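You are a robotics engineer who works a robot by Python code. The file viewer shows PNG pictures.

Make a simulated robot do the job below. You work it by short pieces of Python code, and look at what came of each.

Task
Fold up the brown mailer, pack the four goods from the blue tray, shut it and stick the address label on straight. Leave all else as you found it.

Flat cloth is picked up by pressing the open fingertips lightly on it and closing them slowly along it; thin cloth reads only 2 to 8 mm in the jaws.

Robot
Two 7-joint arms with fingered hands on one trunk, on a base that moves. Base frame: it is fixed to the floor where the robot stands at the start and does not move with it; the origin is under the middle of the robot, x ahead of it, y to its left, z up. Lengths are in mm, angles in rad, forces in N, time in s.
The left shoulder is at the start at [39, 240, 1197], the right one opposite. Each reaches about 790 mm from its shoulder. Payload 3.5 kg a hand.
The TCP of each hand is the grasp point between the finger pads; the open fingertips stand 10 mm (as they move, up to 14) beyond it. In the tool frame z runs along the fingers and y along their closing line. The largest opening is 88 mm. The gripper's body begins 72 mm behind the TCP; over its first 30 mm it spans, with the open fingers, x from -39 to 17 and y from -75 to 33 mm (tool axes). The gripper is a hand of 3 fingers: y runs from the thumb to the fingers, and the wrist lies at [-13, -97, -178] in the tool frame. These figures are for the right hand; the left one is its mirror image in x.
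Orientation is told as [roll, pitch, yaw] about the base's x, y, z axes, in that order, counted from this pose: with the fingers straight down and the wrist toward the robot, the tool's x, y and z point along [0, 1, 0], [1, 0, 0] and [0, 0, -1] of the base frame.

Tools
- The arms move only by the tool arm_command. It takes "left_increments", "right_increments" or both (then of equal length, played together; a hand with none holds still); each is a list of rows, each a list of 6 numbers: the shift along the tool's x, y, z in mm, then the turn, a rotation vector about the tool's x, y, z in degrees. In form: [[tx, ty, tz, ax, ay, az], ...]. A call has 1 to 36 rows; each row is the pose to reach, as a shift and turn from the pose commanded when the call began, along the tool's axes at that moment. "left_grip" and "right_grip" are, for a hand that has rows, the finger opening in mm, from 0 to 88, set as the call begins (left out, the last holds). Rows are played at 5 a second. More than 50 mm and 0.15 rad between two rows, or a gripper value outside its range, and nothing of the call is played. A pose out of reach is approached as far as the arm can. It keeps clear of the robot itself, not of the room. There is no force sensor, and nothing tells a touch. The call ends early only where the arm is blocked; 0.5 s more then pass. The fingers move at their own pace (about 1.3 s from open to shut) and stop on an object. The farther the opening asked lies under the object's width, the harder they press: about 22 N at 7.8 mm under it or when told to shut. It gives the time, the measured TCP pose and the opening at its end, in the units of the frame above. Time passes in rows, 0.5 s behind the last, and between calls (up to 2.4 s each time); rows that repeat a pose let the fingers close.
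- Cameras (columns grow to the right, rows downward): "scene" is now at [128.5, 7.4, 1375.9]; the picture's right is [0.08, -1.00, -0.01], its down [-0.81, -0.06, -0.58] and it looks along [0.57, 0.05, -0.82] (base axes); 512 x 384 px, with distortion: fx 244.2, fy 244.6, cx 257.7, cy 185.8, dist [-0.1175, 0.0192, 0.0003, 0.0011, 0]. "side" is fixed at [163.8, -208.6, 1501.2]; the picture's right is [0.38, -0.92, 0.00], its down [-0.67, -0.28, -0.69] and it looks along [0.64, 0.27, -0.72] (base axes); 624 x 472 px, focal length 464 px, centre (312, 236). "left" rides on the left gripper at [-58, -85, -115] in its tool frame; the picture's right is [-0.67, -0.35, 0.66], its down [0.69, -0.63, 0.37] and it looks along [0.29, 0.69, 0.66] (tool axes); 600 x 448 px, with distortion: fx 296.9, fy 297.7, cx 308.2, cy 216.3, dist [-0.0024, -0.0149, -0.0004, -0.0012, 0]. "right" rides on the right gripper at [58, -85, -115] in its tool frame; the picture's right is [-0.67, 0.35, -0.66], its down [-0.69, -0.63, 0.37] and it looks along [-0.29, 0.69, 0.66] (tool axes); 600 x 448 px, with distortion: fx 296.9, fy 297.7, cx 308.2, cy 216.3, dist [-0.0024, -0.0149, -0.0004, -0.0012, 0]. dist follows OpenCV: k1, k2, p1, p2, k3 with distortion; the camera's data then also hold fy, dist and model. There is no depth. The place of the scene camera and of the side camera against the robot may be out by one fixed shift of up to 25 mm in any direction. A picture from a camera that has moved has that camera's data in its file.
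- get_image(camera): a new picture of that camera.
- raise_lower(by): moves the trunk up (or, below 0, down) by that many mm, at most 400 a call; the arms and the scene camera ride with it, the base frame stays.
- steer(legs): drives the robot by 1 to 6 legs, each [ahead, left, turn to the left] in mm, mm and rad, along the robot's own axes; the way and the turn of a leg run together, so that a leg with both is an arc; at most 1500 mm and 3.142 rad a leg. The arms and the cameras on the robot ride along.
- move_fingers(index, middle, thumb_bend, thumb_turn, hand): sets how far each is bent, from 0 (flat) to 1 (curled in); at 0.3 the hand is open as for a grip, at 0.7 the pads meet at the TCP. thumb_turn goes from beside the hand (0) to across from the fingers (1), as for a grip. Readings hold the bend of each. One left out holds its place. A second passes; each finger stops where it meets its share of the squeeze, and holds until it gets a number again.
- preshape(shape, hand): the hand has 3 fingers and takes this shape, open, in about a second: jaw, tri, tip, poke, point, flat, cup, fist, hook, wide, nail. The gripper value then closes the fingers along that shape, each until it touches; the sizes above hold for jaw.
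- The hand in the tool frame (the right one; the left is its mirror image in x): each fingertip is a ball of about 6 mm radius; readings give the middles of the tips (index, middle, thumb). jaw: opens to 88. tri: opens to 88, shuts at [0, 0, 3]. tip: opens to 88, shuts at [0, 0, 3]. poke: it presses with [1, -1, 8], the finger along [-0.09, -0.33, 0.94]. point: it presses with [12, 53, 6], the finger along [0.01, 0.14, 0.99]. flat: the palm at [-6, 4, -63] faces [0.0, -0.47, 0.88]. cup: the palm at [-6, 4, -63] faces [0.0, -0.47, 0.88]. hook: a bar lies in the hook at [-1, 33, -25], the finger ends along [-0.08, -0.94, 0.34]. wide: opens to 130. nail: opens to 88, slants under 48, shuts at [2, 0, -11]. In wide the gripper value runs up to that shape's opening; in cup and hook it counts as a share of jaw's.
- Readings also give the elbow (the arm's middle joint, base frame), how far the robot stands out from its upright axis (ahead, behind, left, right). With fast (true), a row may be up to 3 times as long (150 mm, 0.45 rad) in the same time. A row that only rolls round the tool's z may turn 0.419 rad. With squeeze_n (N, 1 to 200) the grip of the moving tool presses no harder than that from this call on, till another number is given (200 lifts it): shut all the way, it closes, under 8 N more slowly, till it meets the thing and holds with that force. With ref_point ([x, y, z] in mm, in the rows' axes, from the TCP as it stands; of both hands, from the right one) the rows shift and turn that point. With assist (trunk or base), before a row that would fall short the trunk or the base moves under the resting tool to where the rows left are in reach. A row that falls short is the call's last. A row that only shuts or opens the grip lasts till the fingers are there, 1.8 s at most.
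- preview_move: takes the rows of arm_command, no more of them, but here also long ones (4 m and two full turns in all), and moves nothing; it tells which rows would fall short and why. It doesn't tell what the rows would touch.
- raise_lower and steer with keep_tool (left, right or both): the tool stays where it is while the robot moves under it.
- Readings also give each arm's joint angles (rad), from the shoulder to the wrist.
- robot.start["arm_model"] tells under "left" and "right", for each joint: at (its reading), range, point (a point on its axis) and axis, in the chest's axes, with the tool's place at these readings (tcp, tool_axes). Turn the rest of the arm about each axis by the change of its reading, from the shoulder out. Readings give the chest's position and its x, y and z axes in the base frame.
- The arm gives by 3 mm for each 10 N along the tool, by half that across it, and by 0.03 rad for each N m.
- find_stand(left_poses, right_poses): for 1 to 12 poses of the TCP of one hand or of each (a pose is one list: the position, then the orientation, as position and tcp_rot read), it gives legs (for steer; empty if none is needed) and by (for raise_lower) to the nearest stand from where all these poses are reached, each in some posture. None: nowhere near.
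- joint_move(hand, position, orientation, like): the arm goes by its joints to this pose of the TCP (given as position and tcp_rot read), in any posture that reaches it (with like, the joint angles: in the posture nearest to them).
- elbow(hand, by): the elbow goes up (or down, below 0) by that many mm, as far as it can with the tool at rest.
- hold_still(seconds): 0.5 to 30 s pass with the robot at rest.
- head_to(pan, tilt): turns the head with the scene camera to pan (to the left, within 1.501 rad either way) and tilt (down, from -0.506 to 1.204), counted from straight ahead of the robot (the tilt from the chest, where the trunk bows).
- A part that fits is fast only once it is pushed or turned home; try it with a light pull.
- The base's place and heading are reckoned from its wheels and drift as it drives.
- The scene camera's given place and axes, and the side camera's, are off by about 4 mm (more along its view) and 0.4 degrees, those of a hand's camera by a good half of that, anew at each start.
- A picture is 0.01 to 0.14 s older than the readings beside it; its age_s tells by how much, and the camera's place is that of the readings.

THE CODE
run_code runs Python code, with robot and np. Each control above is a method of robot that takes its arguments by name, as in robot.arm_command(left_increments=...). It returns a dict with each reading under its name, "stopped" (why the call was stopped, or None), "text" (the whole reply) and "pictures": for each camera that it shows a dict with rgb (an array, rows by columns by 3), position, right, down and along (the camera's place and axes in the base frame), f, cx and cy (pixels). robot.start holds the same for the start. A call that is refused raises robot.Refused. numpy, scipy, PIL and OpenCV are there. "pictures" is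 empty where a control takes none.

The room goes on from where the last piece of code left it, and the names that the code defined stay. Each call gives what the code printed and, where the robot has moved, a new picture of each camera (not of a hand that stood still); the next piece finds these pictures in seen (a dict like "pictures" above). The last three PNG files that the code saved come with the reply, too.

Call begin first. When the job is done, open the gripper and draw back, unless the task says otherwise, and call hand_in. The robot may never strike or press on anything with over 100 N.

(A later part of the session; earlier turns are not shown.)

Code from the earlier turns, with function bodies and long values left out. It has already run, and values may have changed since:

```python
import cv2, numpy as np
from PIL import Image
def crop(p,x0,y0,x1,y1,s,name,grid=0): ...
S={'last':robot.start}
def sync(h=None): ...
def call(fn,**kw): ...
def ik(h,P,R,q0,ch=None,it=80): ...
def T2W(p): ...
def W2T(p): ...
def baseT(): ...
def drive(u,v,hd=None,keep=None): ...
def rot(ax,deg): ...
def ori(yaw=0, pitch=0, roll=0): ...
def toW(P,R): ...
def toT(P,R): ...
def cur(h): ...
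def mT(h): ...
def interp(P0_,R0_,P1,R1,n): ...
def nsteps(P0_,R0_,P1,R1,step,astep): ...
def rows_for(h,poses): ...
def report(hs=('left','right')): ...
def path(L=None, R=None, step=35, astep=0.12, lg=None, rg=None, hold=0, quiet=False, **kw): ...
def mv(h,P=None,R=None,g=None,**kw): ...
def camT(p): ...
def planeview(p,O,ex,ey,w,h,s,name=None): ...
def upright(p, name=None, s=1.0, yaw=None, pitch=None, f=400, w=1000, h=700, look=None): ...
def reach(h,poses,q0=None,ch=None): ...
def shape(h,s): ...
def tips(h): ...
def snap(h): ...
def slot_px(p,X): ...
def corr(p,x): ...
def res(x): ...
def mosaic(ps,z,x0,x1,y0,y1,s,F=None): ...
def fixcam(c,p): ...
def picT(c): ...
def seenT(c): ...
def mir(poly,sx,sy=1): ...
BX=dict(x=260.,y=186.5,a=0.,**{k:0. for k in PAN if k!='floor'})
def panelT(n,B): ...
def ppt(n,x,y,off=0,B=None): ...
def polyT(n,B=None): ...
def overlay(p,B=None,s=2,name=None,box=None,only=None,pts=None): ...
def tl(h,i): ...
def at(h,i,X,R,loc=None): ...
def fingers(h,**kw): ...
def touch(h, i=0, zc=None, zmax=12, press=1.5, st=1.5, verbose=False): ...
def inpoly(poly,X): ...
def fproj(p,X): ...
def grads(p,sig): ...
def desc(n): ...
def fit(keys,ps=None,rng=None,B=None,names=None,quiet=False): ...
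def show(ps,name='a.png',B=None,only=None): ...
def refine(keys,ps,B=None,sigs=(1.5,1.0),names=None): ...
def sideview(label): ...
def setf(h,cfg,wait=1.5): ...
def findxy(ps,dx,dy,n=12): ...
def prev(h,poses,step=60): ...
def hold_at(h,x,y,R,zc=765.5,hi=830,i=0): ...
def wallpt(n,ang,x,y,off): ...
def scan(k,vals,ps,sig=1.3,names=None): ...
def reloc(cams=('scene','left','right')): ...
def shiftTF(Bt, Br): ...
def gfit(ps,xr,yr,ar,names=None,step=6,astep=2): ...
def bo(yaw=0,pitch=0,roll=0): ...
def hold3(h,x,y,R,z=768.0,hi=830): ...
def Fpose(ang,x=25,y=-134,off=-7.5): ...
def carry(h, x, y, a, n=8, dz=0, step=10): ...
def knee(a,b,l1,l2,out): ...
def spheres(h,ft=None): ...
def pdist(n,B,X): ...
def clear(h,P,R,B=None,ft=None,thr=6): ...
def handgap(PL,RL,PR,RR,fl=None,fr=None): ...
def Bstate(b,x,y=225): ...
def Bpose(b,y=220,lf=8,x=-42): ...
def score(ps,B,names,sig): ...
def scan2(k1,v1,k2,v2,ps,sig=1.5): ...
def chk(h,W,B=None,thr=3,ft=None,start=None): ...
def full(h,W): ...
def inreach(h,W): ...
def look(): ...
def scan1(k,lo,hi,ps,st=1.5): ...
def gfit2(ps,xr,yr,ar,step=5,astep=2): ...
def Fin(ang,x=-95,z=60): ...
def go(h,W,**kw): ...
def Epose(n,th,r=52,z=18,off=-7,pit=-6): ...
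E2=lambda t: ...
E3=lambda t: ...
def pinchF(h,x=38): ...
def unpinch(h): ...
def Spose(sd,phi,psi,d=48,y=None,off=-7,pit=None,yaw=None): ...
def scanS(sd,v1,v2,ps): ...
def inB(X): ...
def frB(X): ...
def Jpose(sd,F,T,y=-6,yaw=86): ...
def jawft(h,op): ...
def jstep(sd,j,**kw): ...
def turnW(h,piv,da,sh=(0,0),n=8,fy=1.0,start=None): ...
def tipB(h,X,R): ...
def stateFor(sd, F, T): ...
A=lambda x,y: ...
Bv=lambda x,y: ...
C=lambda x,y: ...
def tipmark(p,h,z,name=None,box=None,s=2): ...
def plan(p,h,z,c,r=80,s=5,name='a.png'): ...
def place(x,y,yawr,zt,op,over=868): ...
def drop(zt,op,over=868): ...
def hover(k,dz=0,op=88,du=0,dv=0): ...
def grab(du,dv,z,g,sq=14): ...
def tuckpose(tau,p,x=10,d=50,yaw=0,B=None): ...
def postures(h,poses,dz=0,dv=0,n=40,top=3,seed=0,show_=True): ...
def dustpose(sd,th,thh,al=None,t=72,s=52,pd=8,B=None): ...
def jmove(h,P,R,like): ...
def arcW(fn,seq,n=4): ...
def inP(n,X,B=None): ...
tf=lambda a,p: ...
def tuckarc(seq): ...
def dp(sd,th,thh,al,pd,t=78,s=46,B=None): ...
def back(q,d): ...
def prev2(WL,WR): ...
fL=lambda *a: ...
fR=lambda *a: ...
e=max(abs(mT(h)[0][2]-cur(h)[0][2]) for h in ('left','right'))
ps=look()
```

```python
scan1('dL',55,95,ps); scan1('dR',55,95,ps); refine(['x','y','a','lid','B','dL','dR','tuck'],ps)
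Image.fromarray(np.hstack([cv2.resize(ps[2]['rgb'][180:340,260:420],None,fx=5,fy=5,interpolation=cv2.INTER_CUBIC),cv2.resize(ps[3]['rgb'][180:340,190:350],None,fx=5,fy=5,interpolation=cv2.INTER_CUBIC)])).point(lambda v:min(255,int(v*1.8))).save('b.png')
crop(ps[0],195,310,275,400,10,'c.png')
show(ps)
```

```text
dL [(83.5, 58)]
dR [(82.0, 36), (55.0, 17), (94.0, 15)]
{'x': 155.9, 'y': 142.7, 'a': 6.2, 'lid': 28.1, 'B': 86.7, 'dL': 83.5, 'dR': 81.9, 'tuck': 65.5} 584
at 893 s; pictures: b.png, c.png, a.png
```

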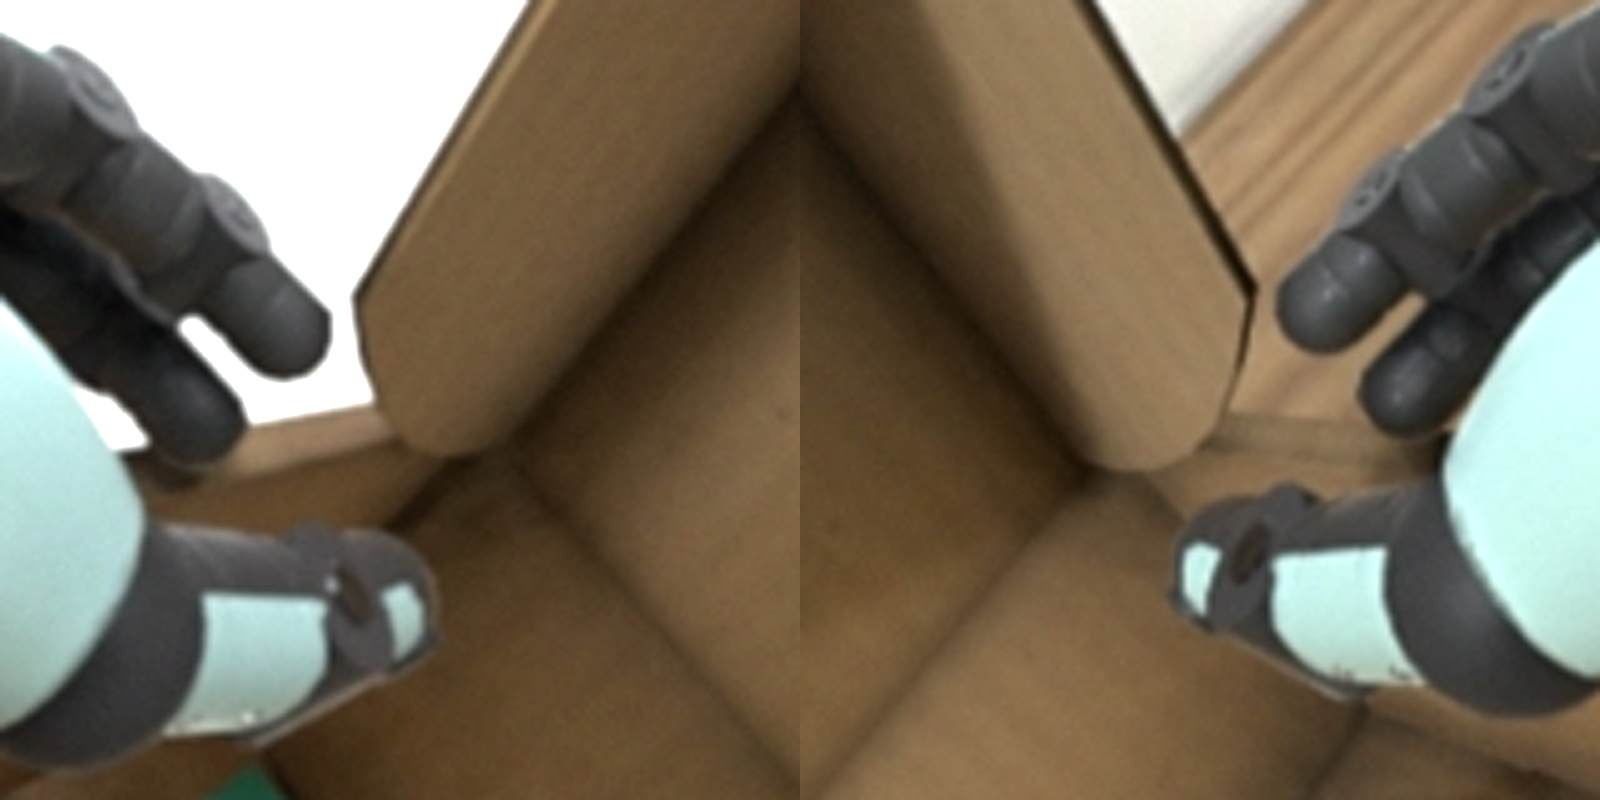

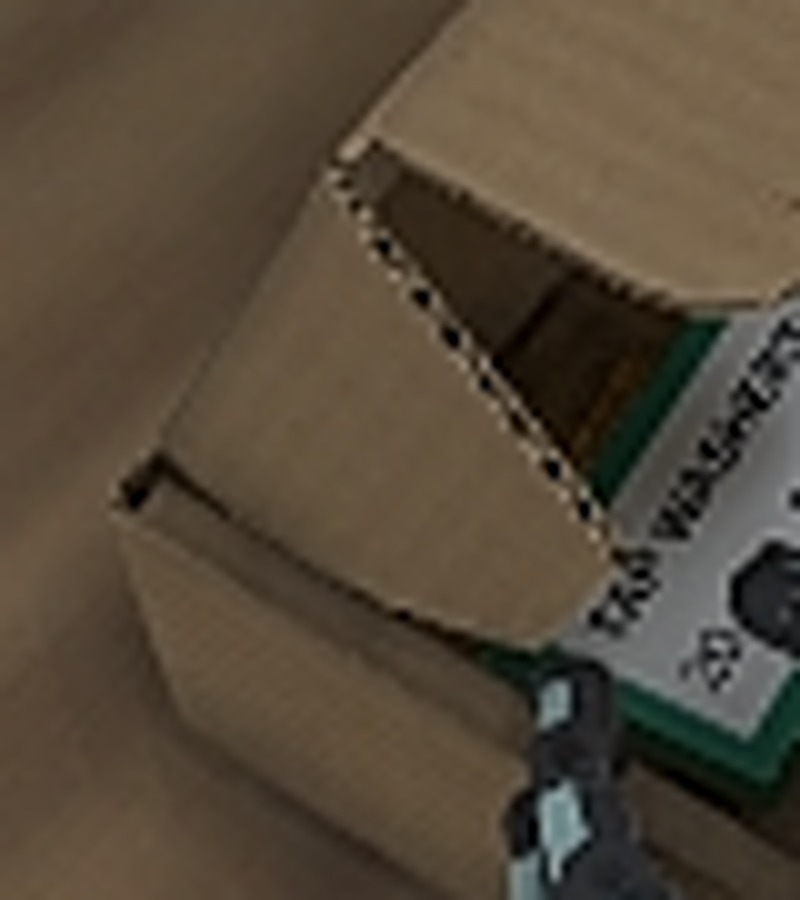

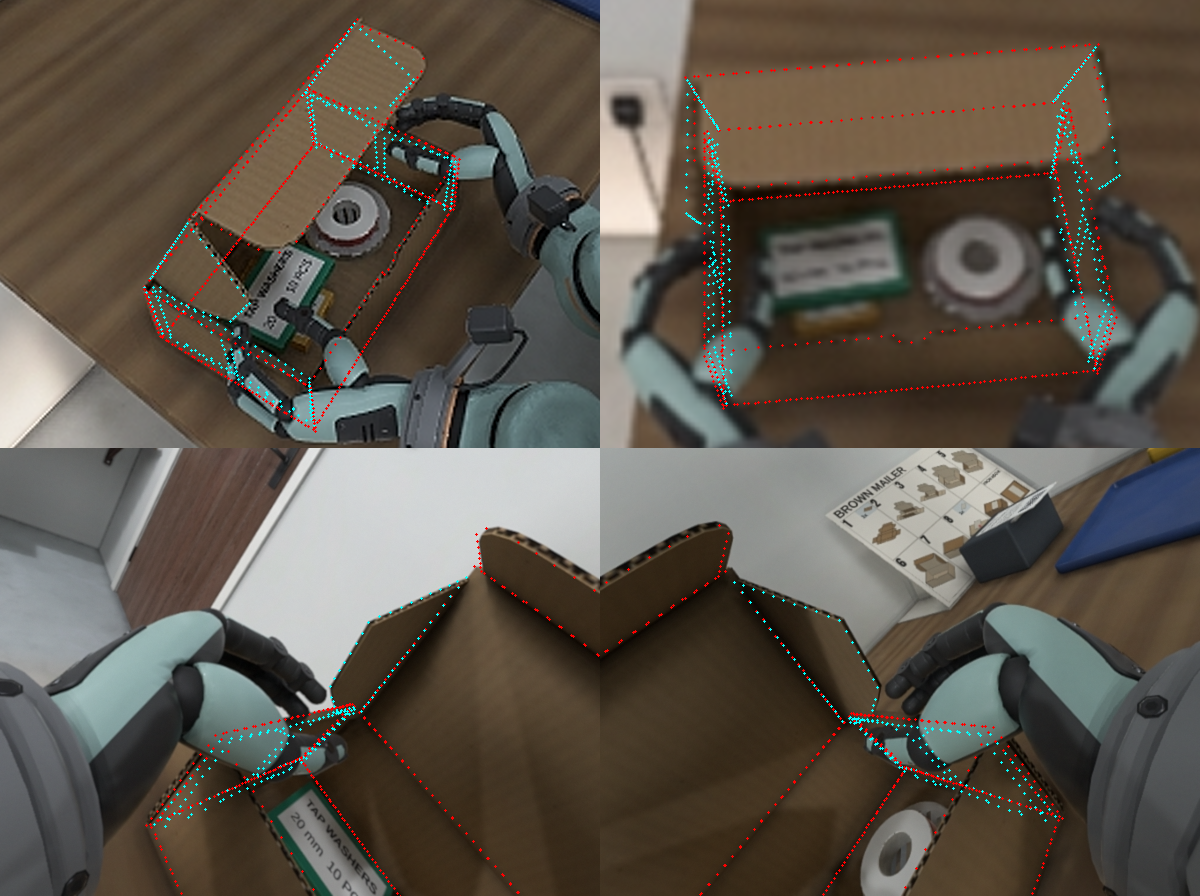

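```python
def outW(h,sg):
    P,R=cur(h); ex=rot('z',BX['a'])@[sg,0,0]; ey=rot('z',BX['a'])@[0,1,0]
    R2=rot('z',BX['a']-sg*40)@ori(0,0,sg*74)
    return [(P-8*ey+[0,0,8],R),(P-8*ey+45*ex+[0,0,12],R),(P+110*ex+[0,0,50],R2)]
WL=outW('left',-1); WR=outW('right',1)
print(chk('left',WL,thr=5),chk('right',WR,thr=5)); prev2(WL,WR)
path(L=WL,R=WR,step=12,astep=0.08)
XP=-55
def thumbpose(al,tau,d=44,pit=25,op=70,B=None,x=None,off=-6.5):
    B={**(B or BX),'tuck':tau}; B['lid']=al+90-B['B']; R=ori(B['a'],pit,0)
    return at('right',2,ppt('tuck',XP if x is None else x,283.5+d,off,B),R,[0,-op/2-6.5,2.5]),B
def backstop(gap=0,x=None,z=58,yaw=-82,lean=15):
    R=rot('z',BX['a'])@rot('x',-lean)@ori(yaw,0,0)
    return at('left',0,ppt('B',XP-5 if x is None else x,71+z,-7-gap),R,[-5,6,3])
al1=BX['lid']+BX['B']-90
CS=[(al1,65.5),(36,72),(46,82),(53,96),(58,108),(68,108)]
qb=backstop(); print('backstop',clear('left',*qb,ft=jawft('left',0),thr=10))
for c_ in CS:
    q,B=thumbpose(*c_); print(c_,inB(q[0]+q[1]@[0,-41.5,2.5]).round(),clear('right',*q,B,ft=jawft('right',70),thr=10),handgap(*qb,*q,jawft('left',0),jawft('right',70)))
for dz in (0,-80):
    o=postures('right',[thumbpose(*c_)[0] for c_ in CS],dz,n=14,top=2); o=postures('left',[qb],dz,n=10,top=2)
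```

```text
{} {}
every row is in reach
left fingertips at the last pose, as now bent (base frame): [[325.0, 20.0, 908.0], [321.0, 18.0, 894.0], [341.0, -9.0, 904.0]]
right fingertips at the last pose, as now bent (base frame): [[749.0, -38.0, 909.0], [752.0, -41.0, 894.0], [727.0, -61.0, 904.0]]
L tcp [-43.7  94.2 904.6] err [ 1.6 -1.5  0.2] aerr 0.3 grip 19.1 tips [[-53.0, 108.0, 909.0], [-55.0, 104.7, 894.4], [-29.0, 84.0, 903.7]]
R tcp [368.3 137.2 906.3] err [ 0.7 -1.   1.5] aerr 0.2 grip 17.7 tips [[372.6, 153.5, 909.7], [376.4, 151.3, 895.8], [357.5, 124.2, 905.8]]
backstop {'idx/B': 2, 'idxtip/B': 0, 'th/B': 3, 'thtip/B': 3, 'idx/lid': 3, 'idxtip/lid': 10, 'th/lid': 3}
(24.7552806095959, 65.5) [-55. -27. 206.] {'thtip/tuck': 0} (73, 'cam', 'idxtip')
(36, 72) [-55. -50. 178.] {'thtip/tuck': 0} (66, 'cam', 'idxtip')
(46, 82) [-55. -63. 148.] {'thtip/tuck': 0} (69, 'cam', 'idxtip')
(53, 96) [-55. -64. 123.] {'th/tuck': 7, 'thtip/tuck': -1} (72, 'cam', 'idx')
(58, 108) [-55. -60. 106.] {'th/tuck': 4, 'thtip/tuck': -1} (67, 'palm', 'idxtip')
(68, 108) [-55. -63.  82.] {'thtip/F': 5, 'idxtip/lid': 9, 'midtip/lid': 9, 'th/lid': 7, 'th/tuck': 1, 'thtip/tuck': -1} (67, 'th', 'idxtip')
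right dz 0 dv 0 found 9
   0.58 [0.73, 0.18, -0.99, 1.85, 0.29, -1.83, 1.69] -> [0.62, 0.22, -1.24, 1.66, 0.01, -1.61, 1.9] [ 398.  -80. 1025.] [ 414. -112. 1000.]
   0.56 [0.7, 0.16, -0.96, 1.85, 0.25, -1.81, 1.64] -> [0.58, 0.21, -1.21, 1.66, -0.02, -1.58, 1.85] [ 393.  -88. 1017.] [ 413. -121.  994.]
left dz 0 dv 0 found 0
right dz -80 dv 0 found 11
   0.52 [0.87, 0.16, -0.89, 1.95, 0.54, -2.1, 1.73] -> [0.73, 0.25, -1.19, 1.88, 0.27, -1.87, 1.91] [383. -49. 975.] [417. -82. 944.]
   0.51 [0.95, 0.23, -0.96, 1.95, 0.64, -2.12, 1.86] -> [0.82, 0.29, -1.26, 1.88, 0.35, -1.91, 2.02] [395. -32. 997.] [421. -62. 963.]
left dz -80 dv 0 found 7
   0.7 [1.02, 0.29, -0.55, 0.75, 1.85, -1.63, -0.45] -> [1.02, 0.29, -0.55, 0.75, 1.85, -1.63, -0.45] [-109.  -16. 1027.] [-109.  -16. 1027.]
   0.66 [1.13, 0.42, -1.0, 0.75, 2.2, -1.4, -0.54] -> [1.13, 0.42, -1.0, 0.75, 2.2, -1.4, -0.54] [-128.   -3. 1058.] [-128.   -3. 1058.]
at 896 s; pictures: scene, right, left, side
```

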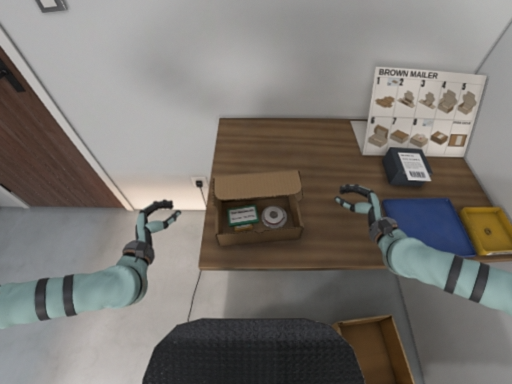

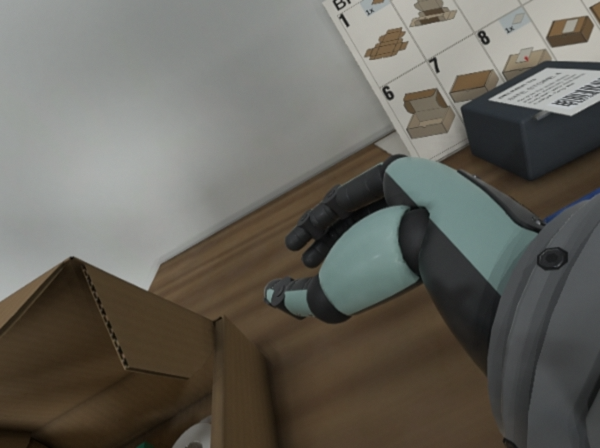

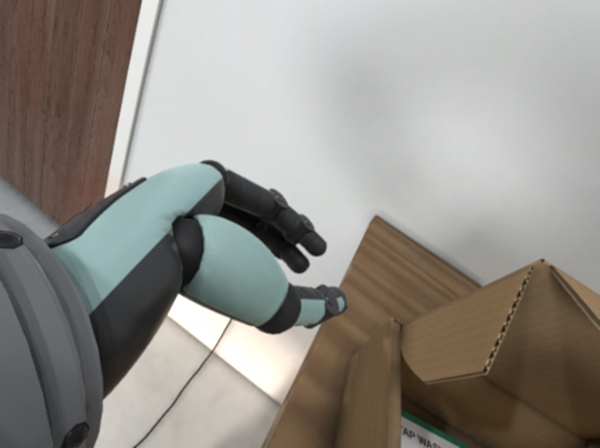

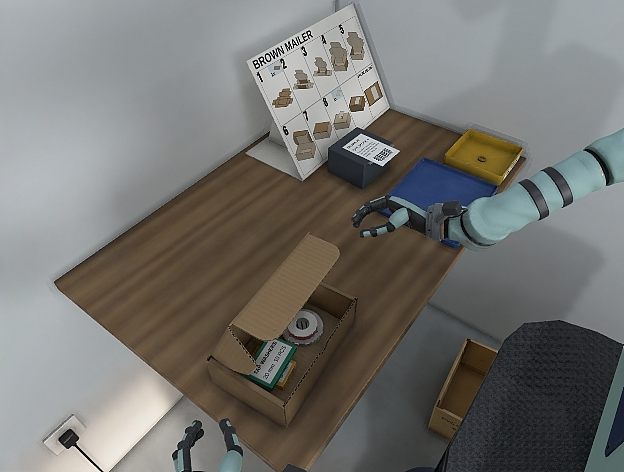

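```python
go('left',[(np.array([-70,120,1020.]),bo(-65,10,0))],quiet=True)
go('right',[(np.array([380,130,1130.]),bo(10,25,10))],quiet=True)
call('raise_lower',by=-100); sync(); report()
mv('left',g=0,hold=4,quiet=True,squeeze_n=200)
ps=look(); refine(['x','y','a'],ps); refine(['lid','B','tuck'],ps)
qb=backstop(); q1=backstop(gap=25,x=-150); q2=backstop(gap=25); q3=backstop(gap=6)
go('left',[(q1[0]+[-20,0,40],q1[1]),q1,q2,q3],step=20,hold=2)
print(S['last']['left_joint angles'],S['last']['right_joint angles'])
ps=look(); refine(['x','y','a'],ps); refine(['lid','B','tuck'],ps); show(ps); print(inP('B',tips('left')))
```

```text
right 5 right hand would fall short: row 5 (row 5: joint 3, 5 at its end (1 is at the shoulder); short by 10.0 mm and 0.052 rad; another posture of the arm reaches the last pose; with assist the robot looks for a place from which the rows are in reach)
not moved
Traceback (most recent call last):
  File "code169", line 3, in <module>
    go('right',[(np.array([380,130,1130.]),bo(10,25,10))],quiet=True)
    ~~^^^^^^^^^^^^^^^^^^^^^^^^^^^^^^^^^^^^^^^^^^^^^^^^^^^^^^^^^^^^^^^
  File "code70", line 4, in go
    if not _go(h,W,**kw): raise RuntimeError('move not done')
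                          ^^^^^^^^^^^^^^^^^^^^^^^^^^^^^^^^^^^
RuntimeError: move not done
at 900 s; pictures: scene, left, side
```

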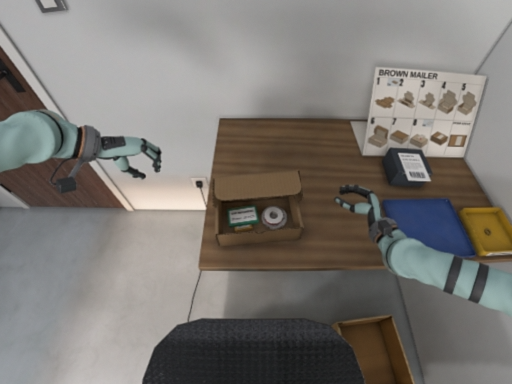

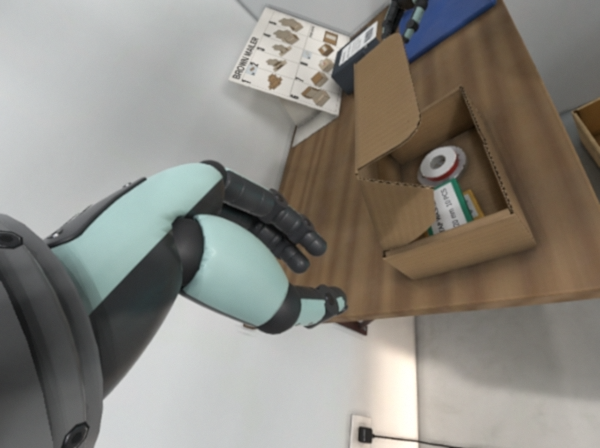

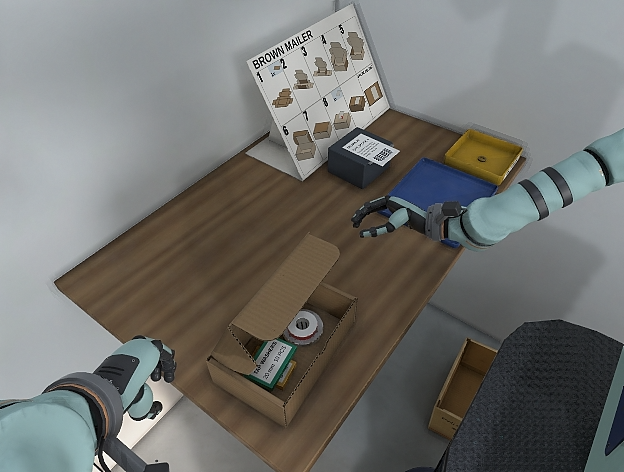

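```python
P,R=cur('right'); go('right',[(P+[70,0,130],R)],quiet=True)
tgt=(np.array([400,150,1130.]),bo(0,25,0))
q,ep,ea=ik('right',*toW(*tgt),[0.6,0.9,-0.35,2.2,0.9,-1.5,1.3]); print(np.round(q,2),ep,ea)
jmove('right',*tgt,q)
call('raise_lower',by=-100); sync(); report()
mv('left',g=0,hold=4,quiet=True,squeeze_n=200)
ps=look(); refine(['x','y','a'],ps); refine(['lid','B','tuck'],ps)
qb=backstop(); q1=backstop(gap=25,x=-150); q2=backstop(gap=25); q3=backstop(gap=6)
go('left',[(q1[0]+[-20,0,40],q1[1]),q1,q2,q3],step=20,hold=2)
print(S['last']['left_joint angles'],S['last']['right_joint angles'])
ps=look(); refine(['x','y','a'],ps); refine(['lid','B','tuck'],ps); show(ps); print(inP('B',tips('left')))
```

```text
[ 0.5  1.1 -0.2  2.4  1.  -1.6  1.3] 0.15673222867840866 0.03571513807012819
R tcp [ 398.4  150.3 1130.9] err [-1.6  0.3  0.9] aerr 0.2 grip 17.7 tips [[391.9, 166.1, 1133.8], [406.4, 167.6, 1134.2], [399.9, 136.0, 1122.2]]
[0.513, 1.178, -0.311, 2.381, 1.002, -1.499, 1.408] [ 657.1 -163.1 1156.9]
L tcp [-69.7 119.2 921.4] err [0. 0. 0.] aerr 0.0 grip 19.1 tips [[-53.1, 123.2, 922.1], [-61.5, 135.7, 921.5], [-84.2, 110.5, 915.4]]
R tcp [ 400.6  149.5 1032. ] err [0. 0. 0.] aerr 0.0 grip 17.7 tips [[394.1, 165.3, 1034.9], [408.6, 166.8, 1035.3], [402.1, 135.1, 1023.3]]
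{'x': 155.5, 'y': 143.2, 'a': 6.2} 668
{'lid': 25.2, 'B': 88.9, 'tuck': 66.2} 691
L tcp [ 81.  224.4 820.7] err [ 1.4 -0.9 -0.6] aerr 0.4 grip 0.0 tips [[81.6, 219.0, 821.4], [75.7, 233.5, 817.8], [89.5, 228.2, 823.1]]
[1.19, 0.599, -1.037, 1.089, 2.187, -1.344, -0.372] [0.529, 1.302, -0.23, 2.491, 1.051, -1.508, 1.506]
{'x': 155.1, 'y': 143.5, 'a': 5.4} 599
{'lid': 24.9, 'B': 89.2, 'tuck': 65.0} 603
[[-66.  130.8 -10.2]
 [-70.5 127.4 -25.3]
 [-57.3 132.7 -18.7]]
at 912 s; pictures: scene, right, left, side, a.png
```

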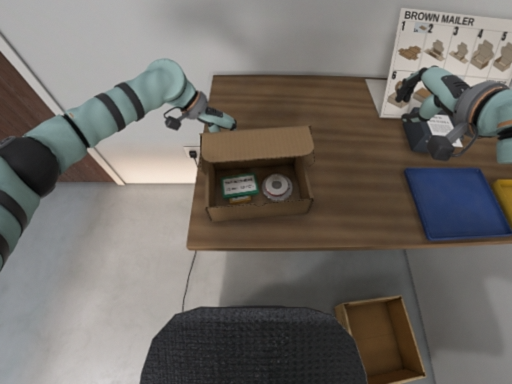

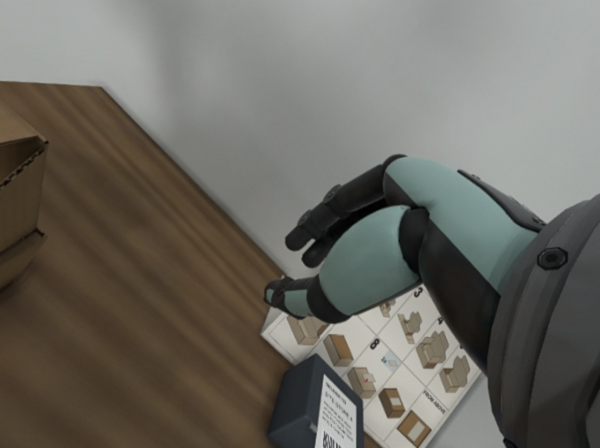

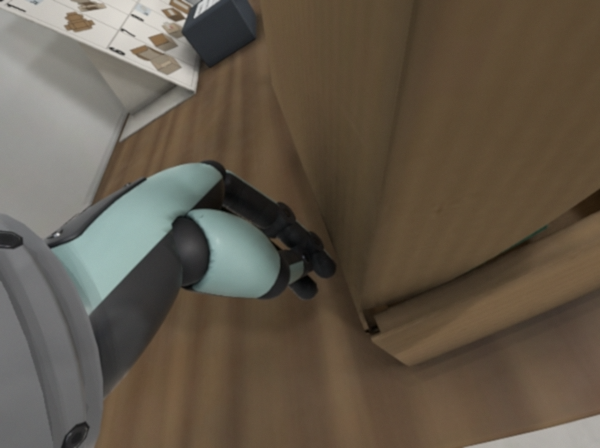

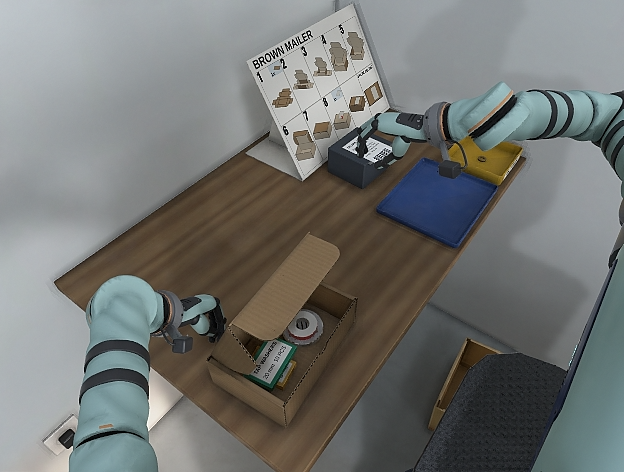

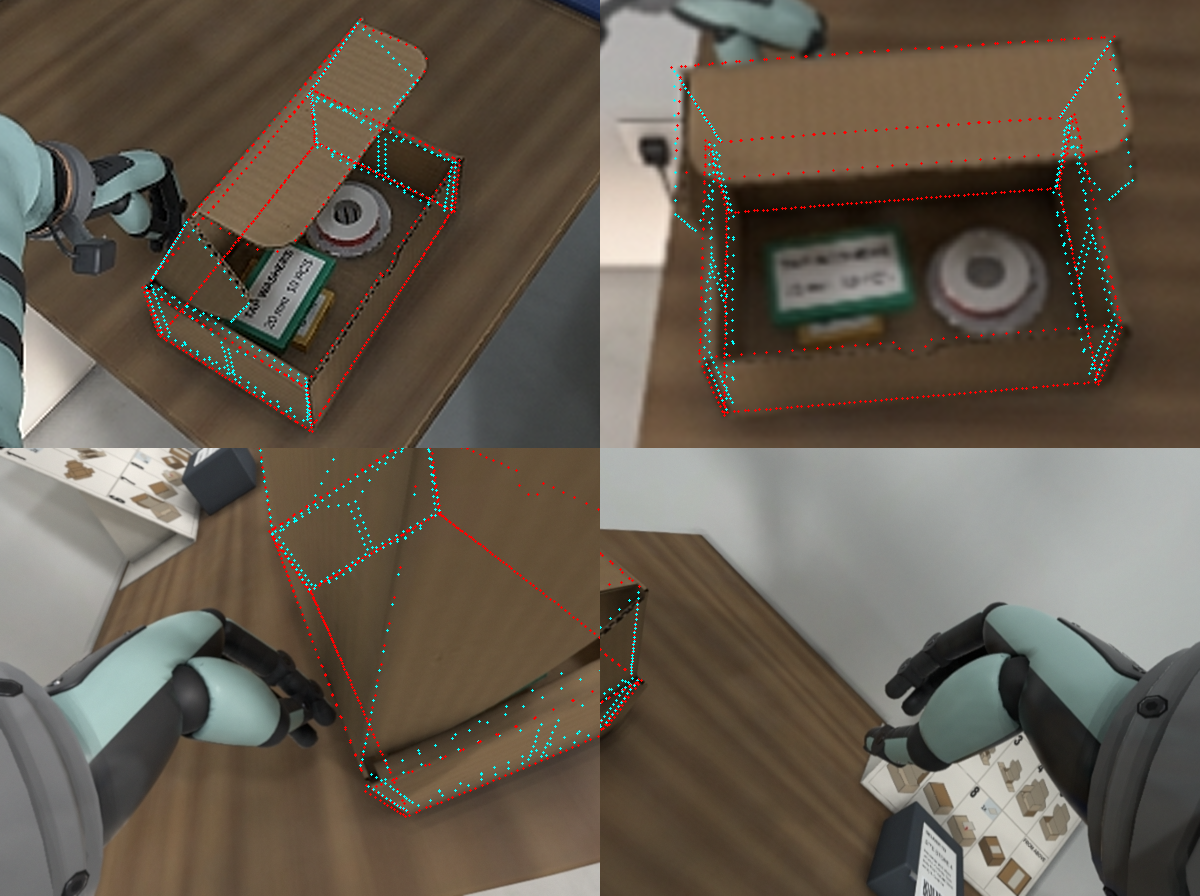

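```python
P,R=cur('left'); path(L=[(P+rot('z',BX['a'])@[0,-2.5,0],R)],quiet=True)
mv('right',g=70,hold=2,squeeze_n=200,quiet=True)
BX['a']=5.8; B0=dict(BX); XP=-62
al1=BX['lid']+BX['B']-90
tp=lambda a,t,d=44,pit=25:thumbpose(a,t,d=d,pit=pit,B=B0)[0]
q=tp(al1,65)
go('right',[(q[0]+[120,-10,50],q[1]),(q[0]+[0,0,25],q[1])],hold=2)
print(S['last']['right_fingertips'])
CS=[(al1,65),(36,72),(46,82)]
print(inreach('right',[tp(*c_) for c_ in CS+[(53,96),(58,108),(68,108)]]))
path(R=[q]+arcW(tp,CS),step=6,hold=1)
ps=look(); scan2('lid',np.arange(30,62,2),'tuck',np.arange(60,100,3),ps); refine(['x','y','a','lid','B','tuck'],ps); show(ps)
print(inP('tuck',tips('right'))[2]-[0,283.5,0])
```

```text
R tcp [  92.7  147.1 1011.6] err [ 0.1  2.  -2.4] aerr 0.3 grip 73.0 tips [[84.0, 185.1, 1025.4], [98.3, 187.1, 1025.9], [96.3, 110.5, 991.2]]
[[4.6, 40.9, 3.9], [-9.9, 41.5, 3.7], [0.4, -42.0, 2.9]]
True
R tcp [ 96.  106.5 927. ] err [-0.4 -0.8 -2.6] aerr 0.2 grip 71.6 tips [[87.4, 144.6, 940.7], [101.8, 146.5, 941.2], [99.8, 69.4, 907.7]]
[(182, 48.0, 72.0), (181, 48.0, 75.0), (179, 48.0, 78.0), (177, 48.0, 69.0), (175, 48.0, 81.0)]
{'x': 154.8, 'y': 144.0, 'a': 5.6, 'lid': 48.1, 'B': 89.2, 'tuck': 75.7} 425
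[-62.1  44.3  -2.8]
at 922 s; pictures: scene, right, side, a.png
```

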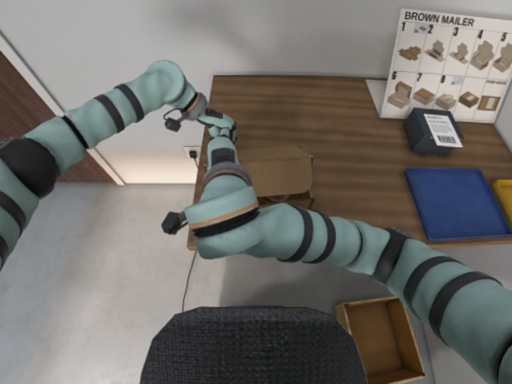

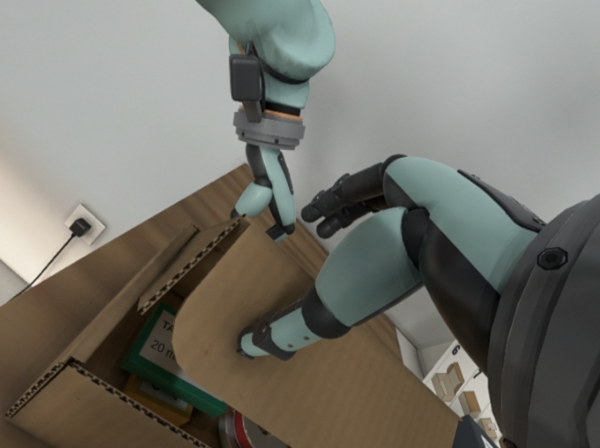

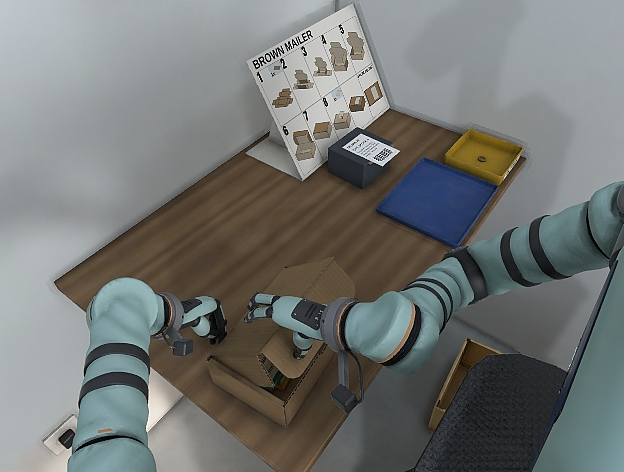

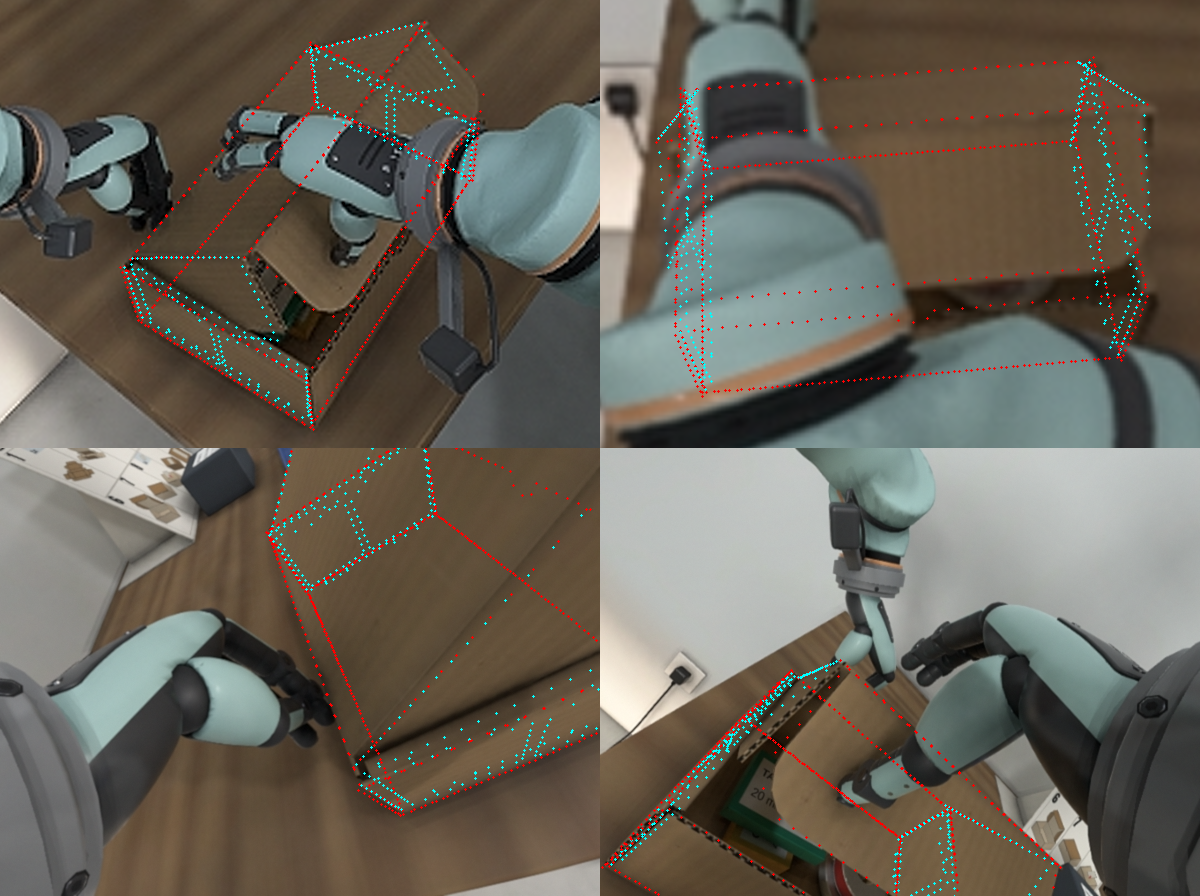

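```python
BX.update(dL=88,dR=88)
scan1('tuck',65,100,[ps[0],ps[3]],st=1.5); refine(['x','y','a','lid','B','tuck'],[ps[0],ps[2],ps[3]])
print(inP('tuck',tips('right'))[2]-[0,283.5,0])
a=overlay(ps[3],s=2.5,only=['tuck','lid','F','dL'],box=(0,160,400,448)); b=overlay(ps[0],s=5,only=['tuck','lid','F','dL'],box=(200,280,350,424))
Image.fromarray(np.hstack([a,b])).save('a.png')
```

```text
tuck [(74.0, 48)]
{'x': 155.5, 'y': 143.9, 'a': 6.4, 'lid': 47.9, 'B': 89.3, 'tuck': 74.9} 375
[-63.6  43.6  -1.5]
at 922 s; pictures: a.png
```

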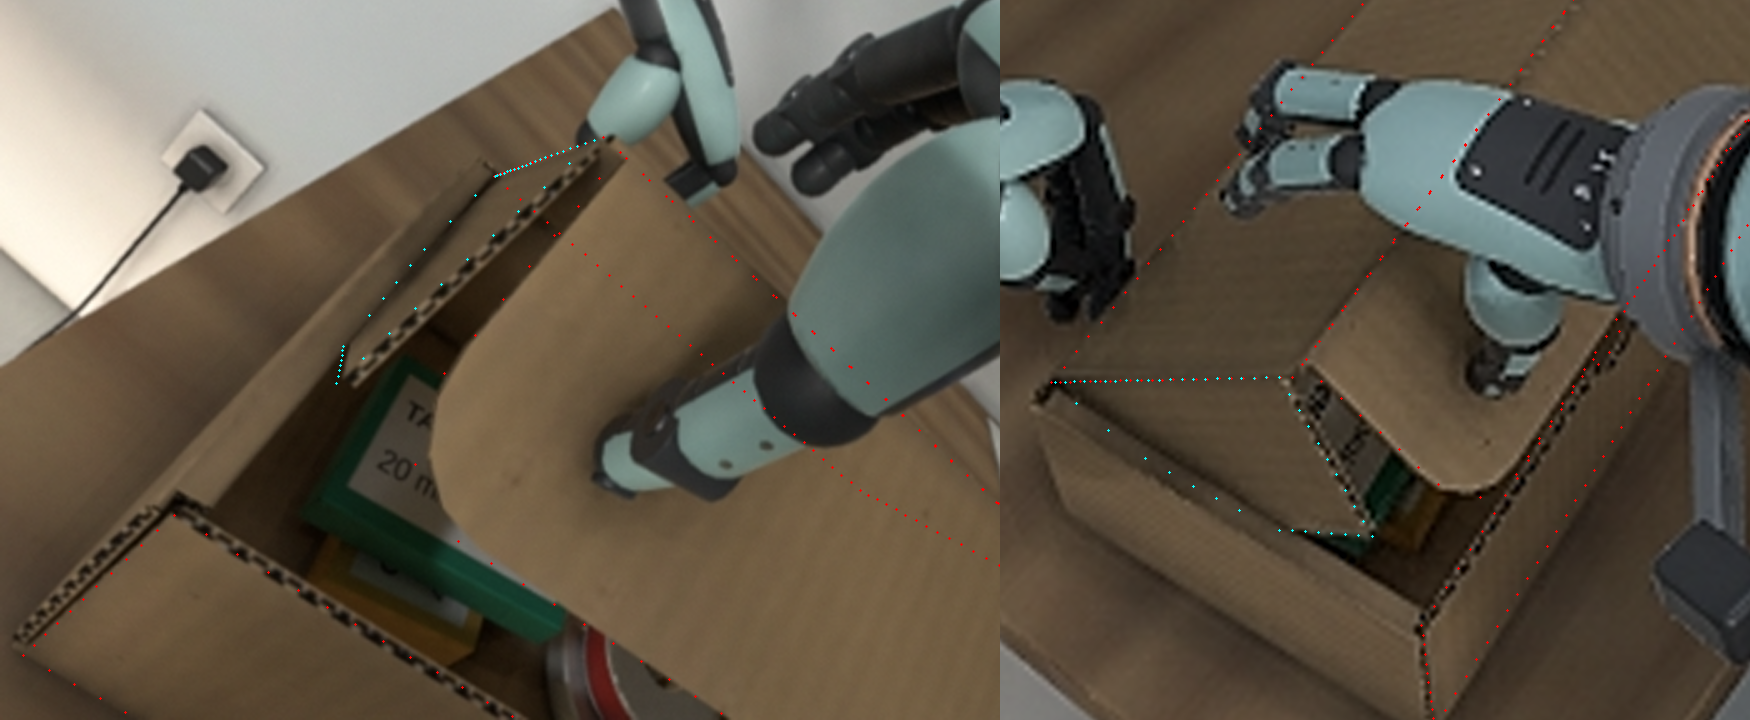

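```python
path(R=arcW(tp,[(46,82),(52,97),(56,112)]),step=4,hold=2)
ps=look(); scan2('lid',np.arange(45,70,2),'tuck',np.arange(80,120,3),ps); refine(['x','y','a','lid','B','tuck'],ps)
print(inP('tuck',tips('right'))[2]-[0,283.5,0], 'tuck tip',inB(ppt('tuck',0,350)))
a=overlay(ps[3],s=2.5,only=['tuck','lid','F','dL'],box=(0,160,400,448)); b=overlay(ps[0],s=5,only=['tuck','lid','F','dL'],box=(200,280,350,424))
Image.fromarray(np.hstack([a,b])).save('a.png')
```

```text
R tcp [ 96.4 114.8 888.4] err [ 0.8 -0.4 -2.6] aerr 0.3 grip 68.9 tips [[87.7, 152.8, 902.1], [102.1, 154.8, 902.5], [100.2, 77.6, 869.2]]
[(206, 59.0, 107.0), (193, 59.0, 110.0), (193, 59.0, 95.0), (192, 59.0, 104.0), (191, 59.0, 92.0)]
{'x': 156.0, 'y': 146.0, 'a': 5.4, 'lid': 59.0, 'B': 89.1, 'tuck': 103.9} 488
[-61.9  42.7  -4.1] tuck tip [  0.  -66.4  83.6]
at 926 s; pictures: scene, right, side, a.png
```

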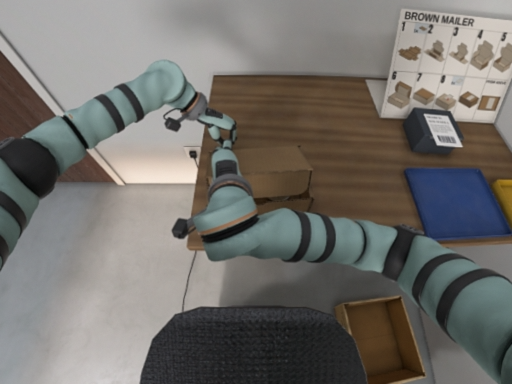

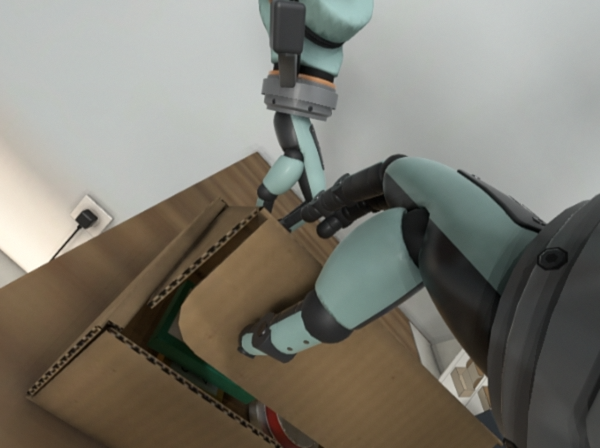

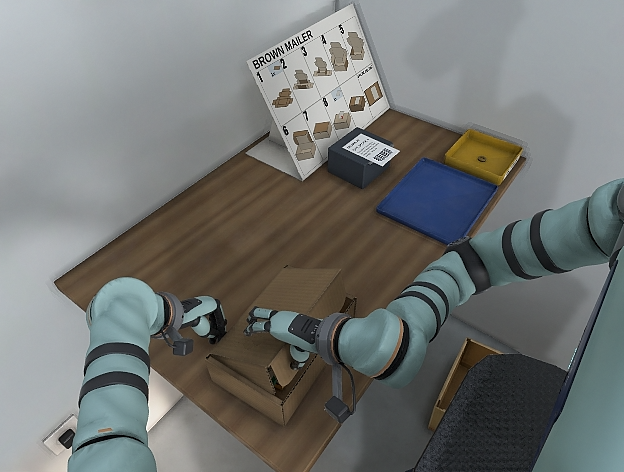

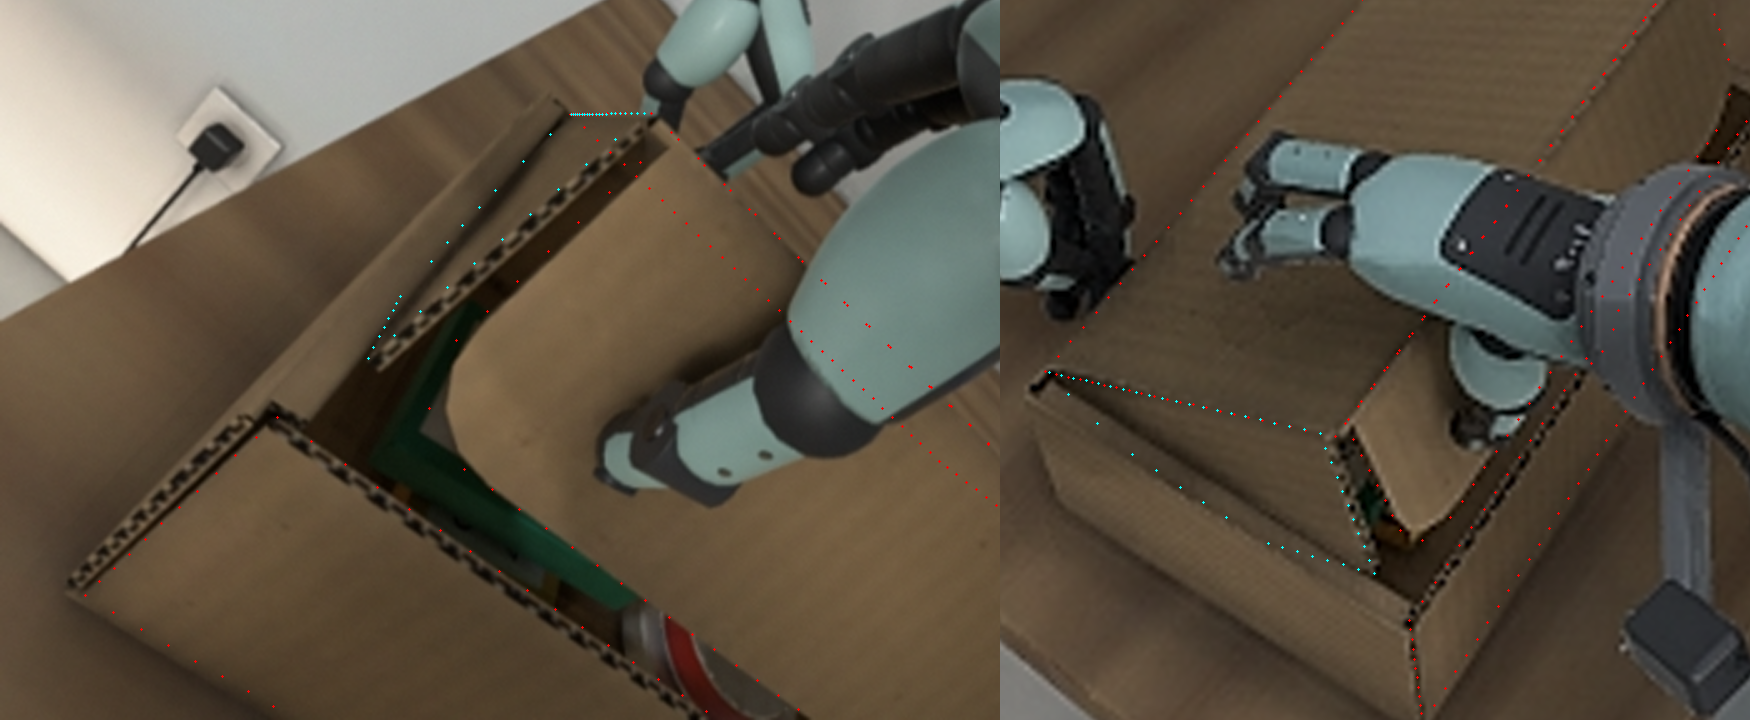

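```python
path(R=arcW(tp,[(56,112),(57,116),(66,116)]),step=3,hold=2)
ps=look(); scan2('lid',np.arange(55,78,2),'tuck',np.arange(90,122,3),ps); refine(['x','y','a','lid','B','tuck'],ps)
print(inP('tuck',tips('right'))[2]-[0,283.5,0], 'tuck tip',inB(ppt('tuck',0,350)),inB(tips('right')))
a=overlay(ps[3],s=2.5,only=['tuck','lid','F','dL'],box=(0,160,400,448)); b=overlay(ps[0],s=5,only=['tuck','lid','F','dL'],box=(220,280,370,424))
Image.fromarray(np.hstack([a,b])).save('a.png')
```

```text
R tcp [ 96.5 114.4 865.5] err [ 0.8  0.4 -1.8] aerr 0.2 grip 70.7 tips [[87.8, 152.4, 879.2], [102.2, 154.4, 879.7], [100.5, 79.4, 845.3]]
[(212, 63.0, 114.0), (211, 63.0, 111.0), (207, 61.0, 108.0), (206, 63.0, 93.0), (202, 63.0, 117.0)]
{'x': 156.6, 'y': 145.4, 'a': 6.0, 'lid': 61.9, 'B': 89.2, 'tuck': 111.3} 543
[-62.7  57.8  -2.4] tuck tip [  0.  -58.6  74.6] [[-67.7  14.1 117.5]
 [-53.2  14.6 118. ]
 [-62.7 -59.7  83.6]]
at 929 s; pictures: scene, right, side, a.png
```

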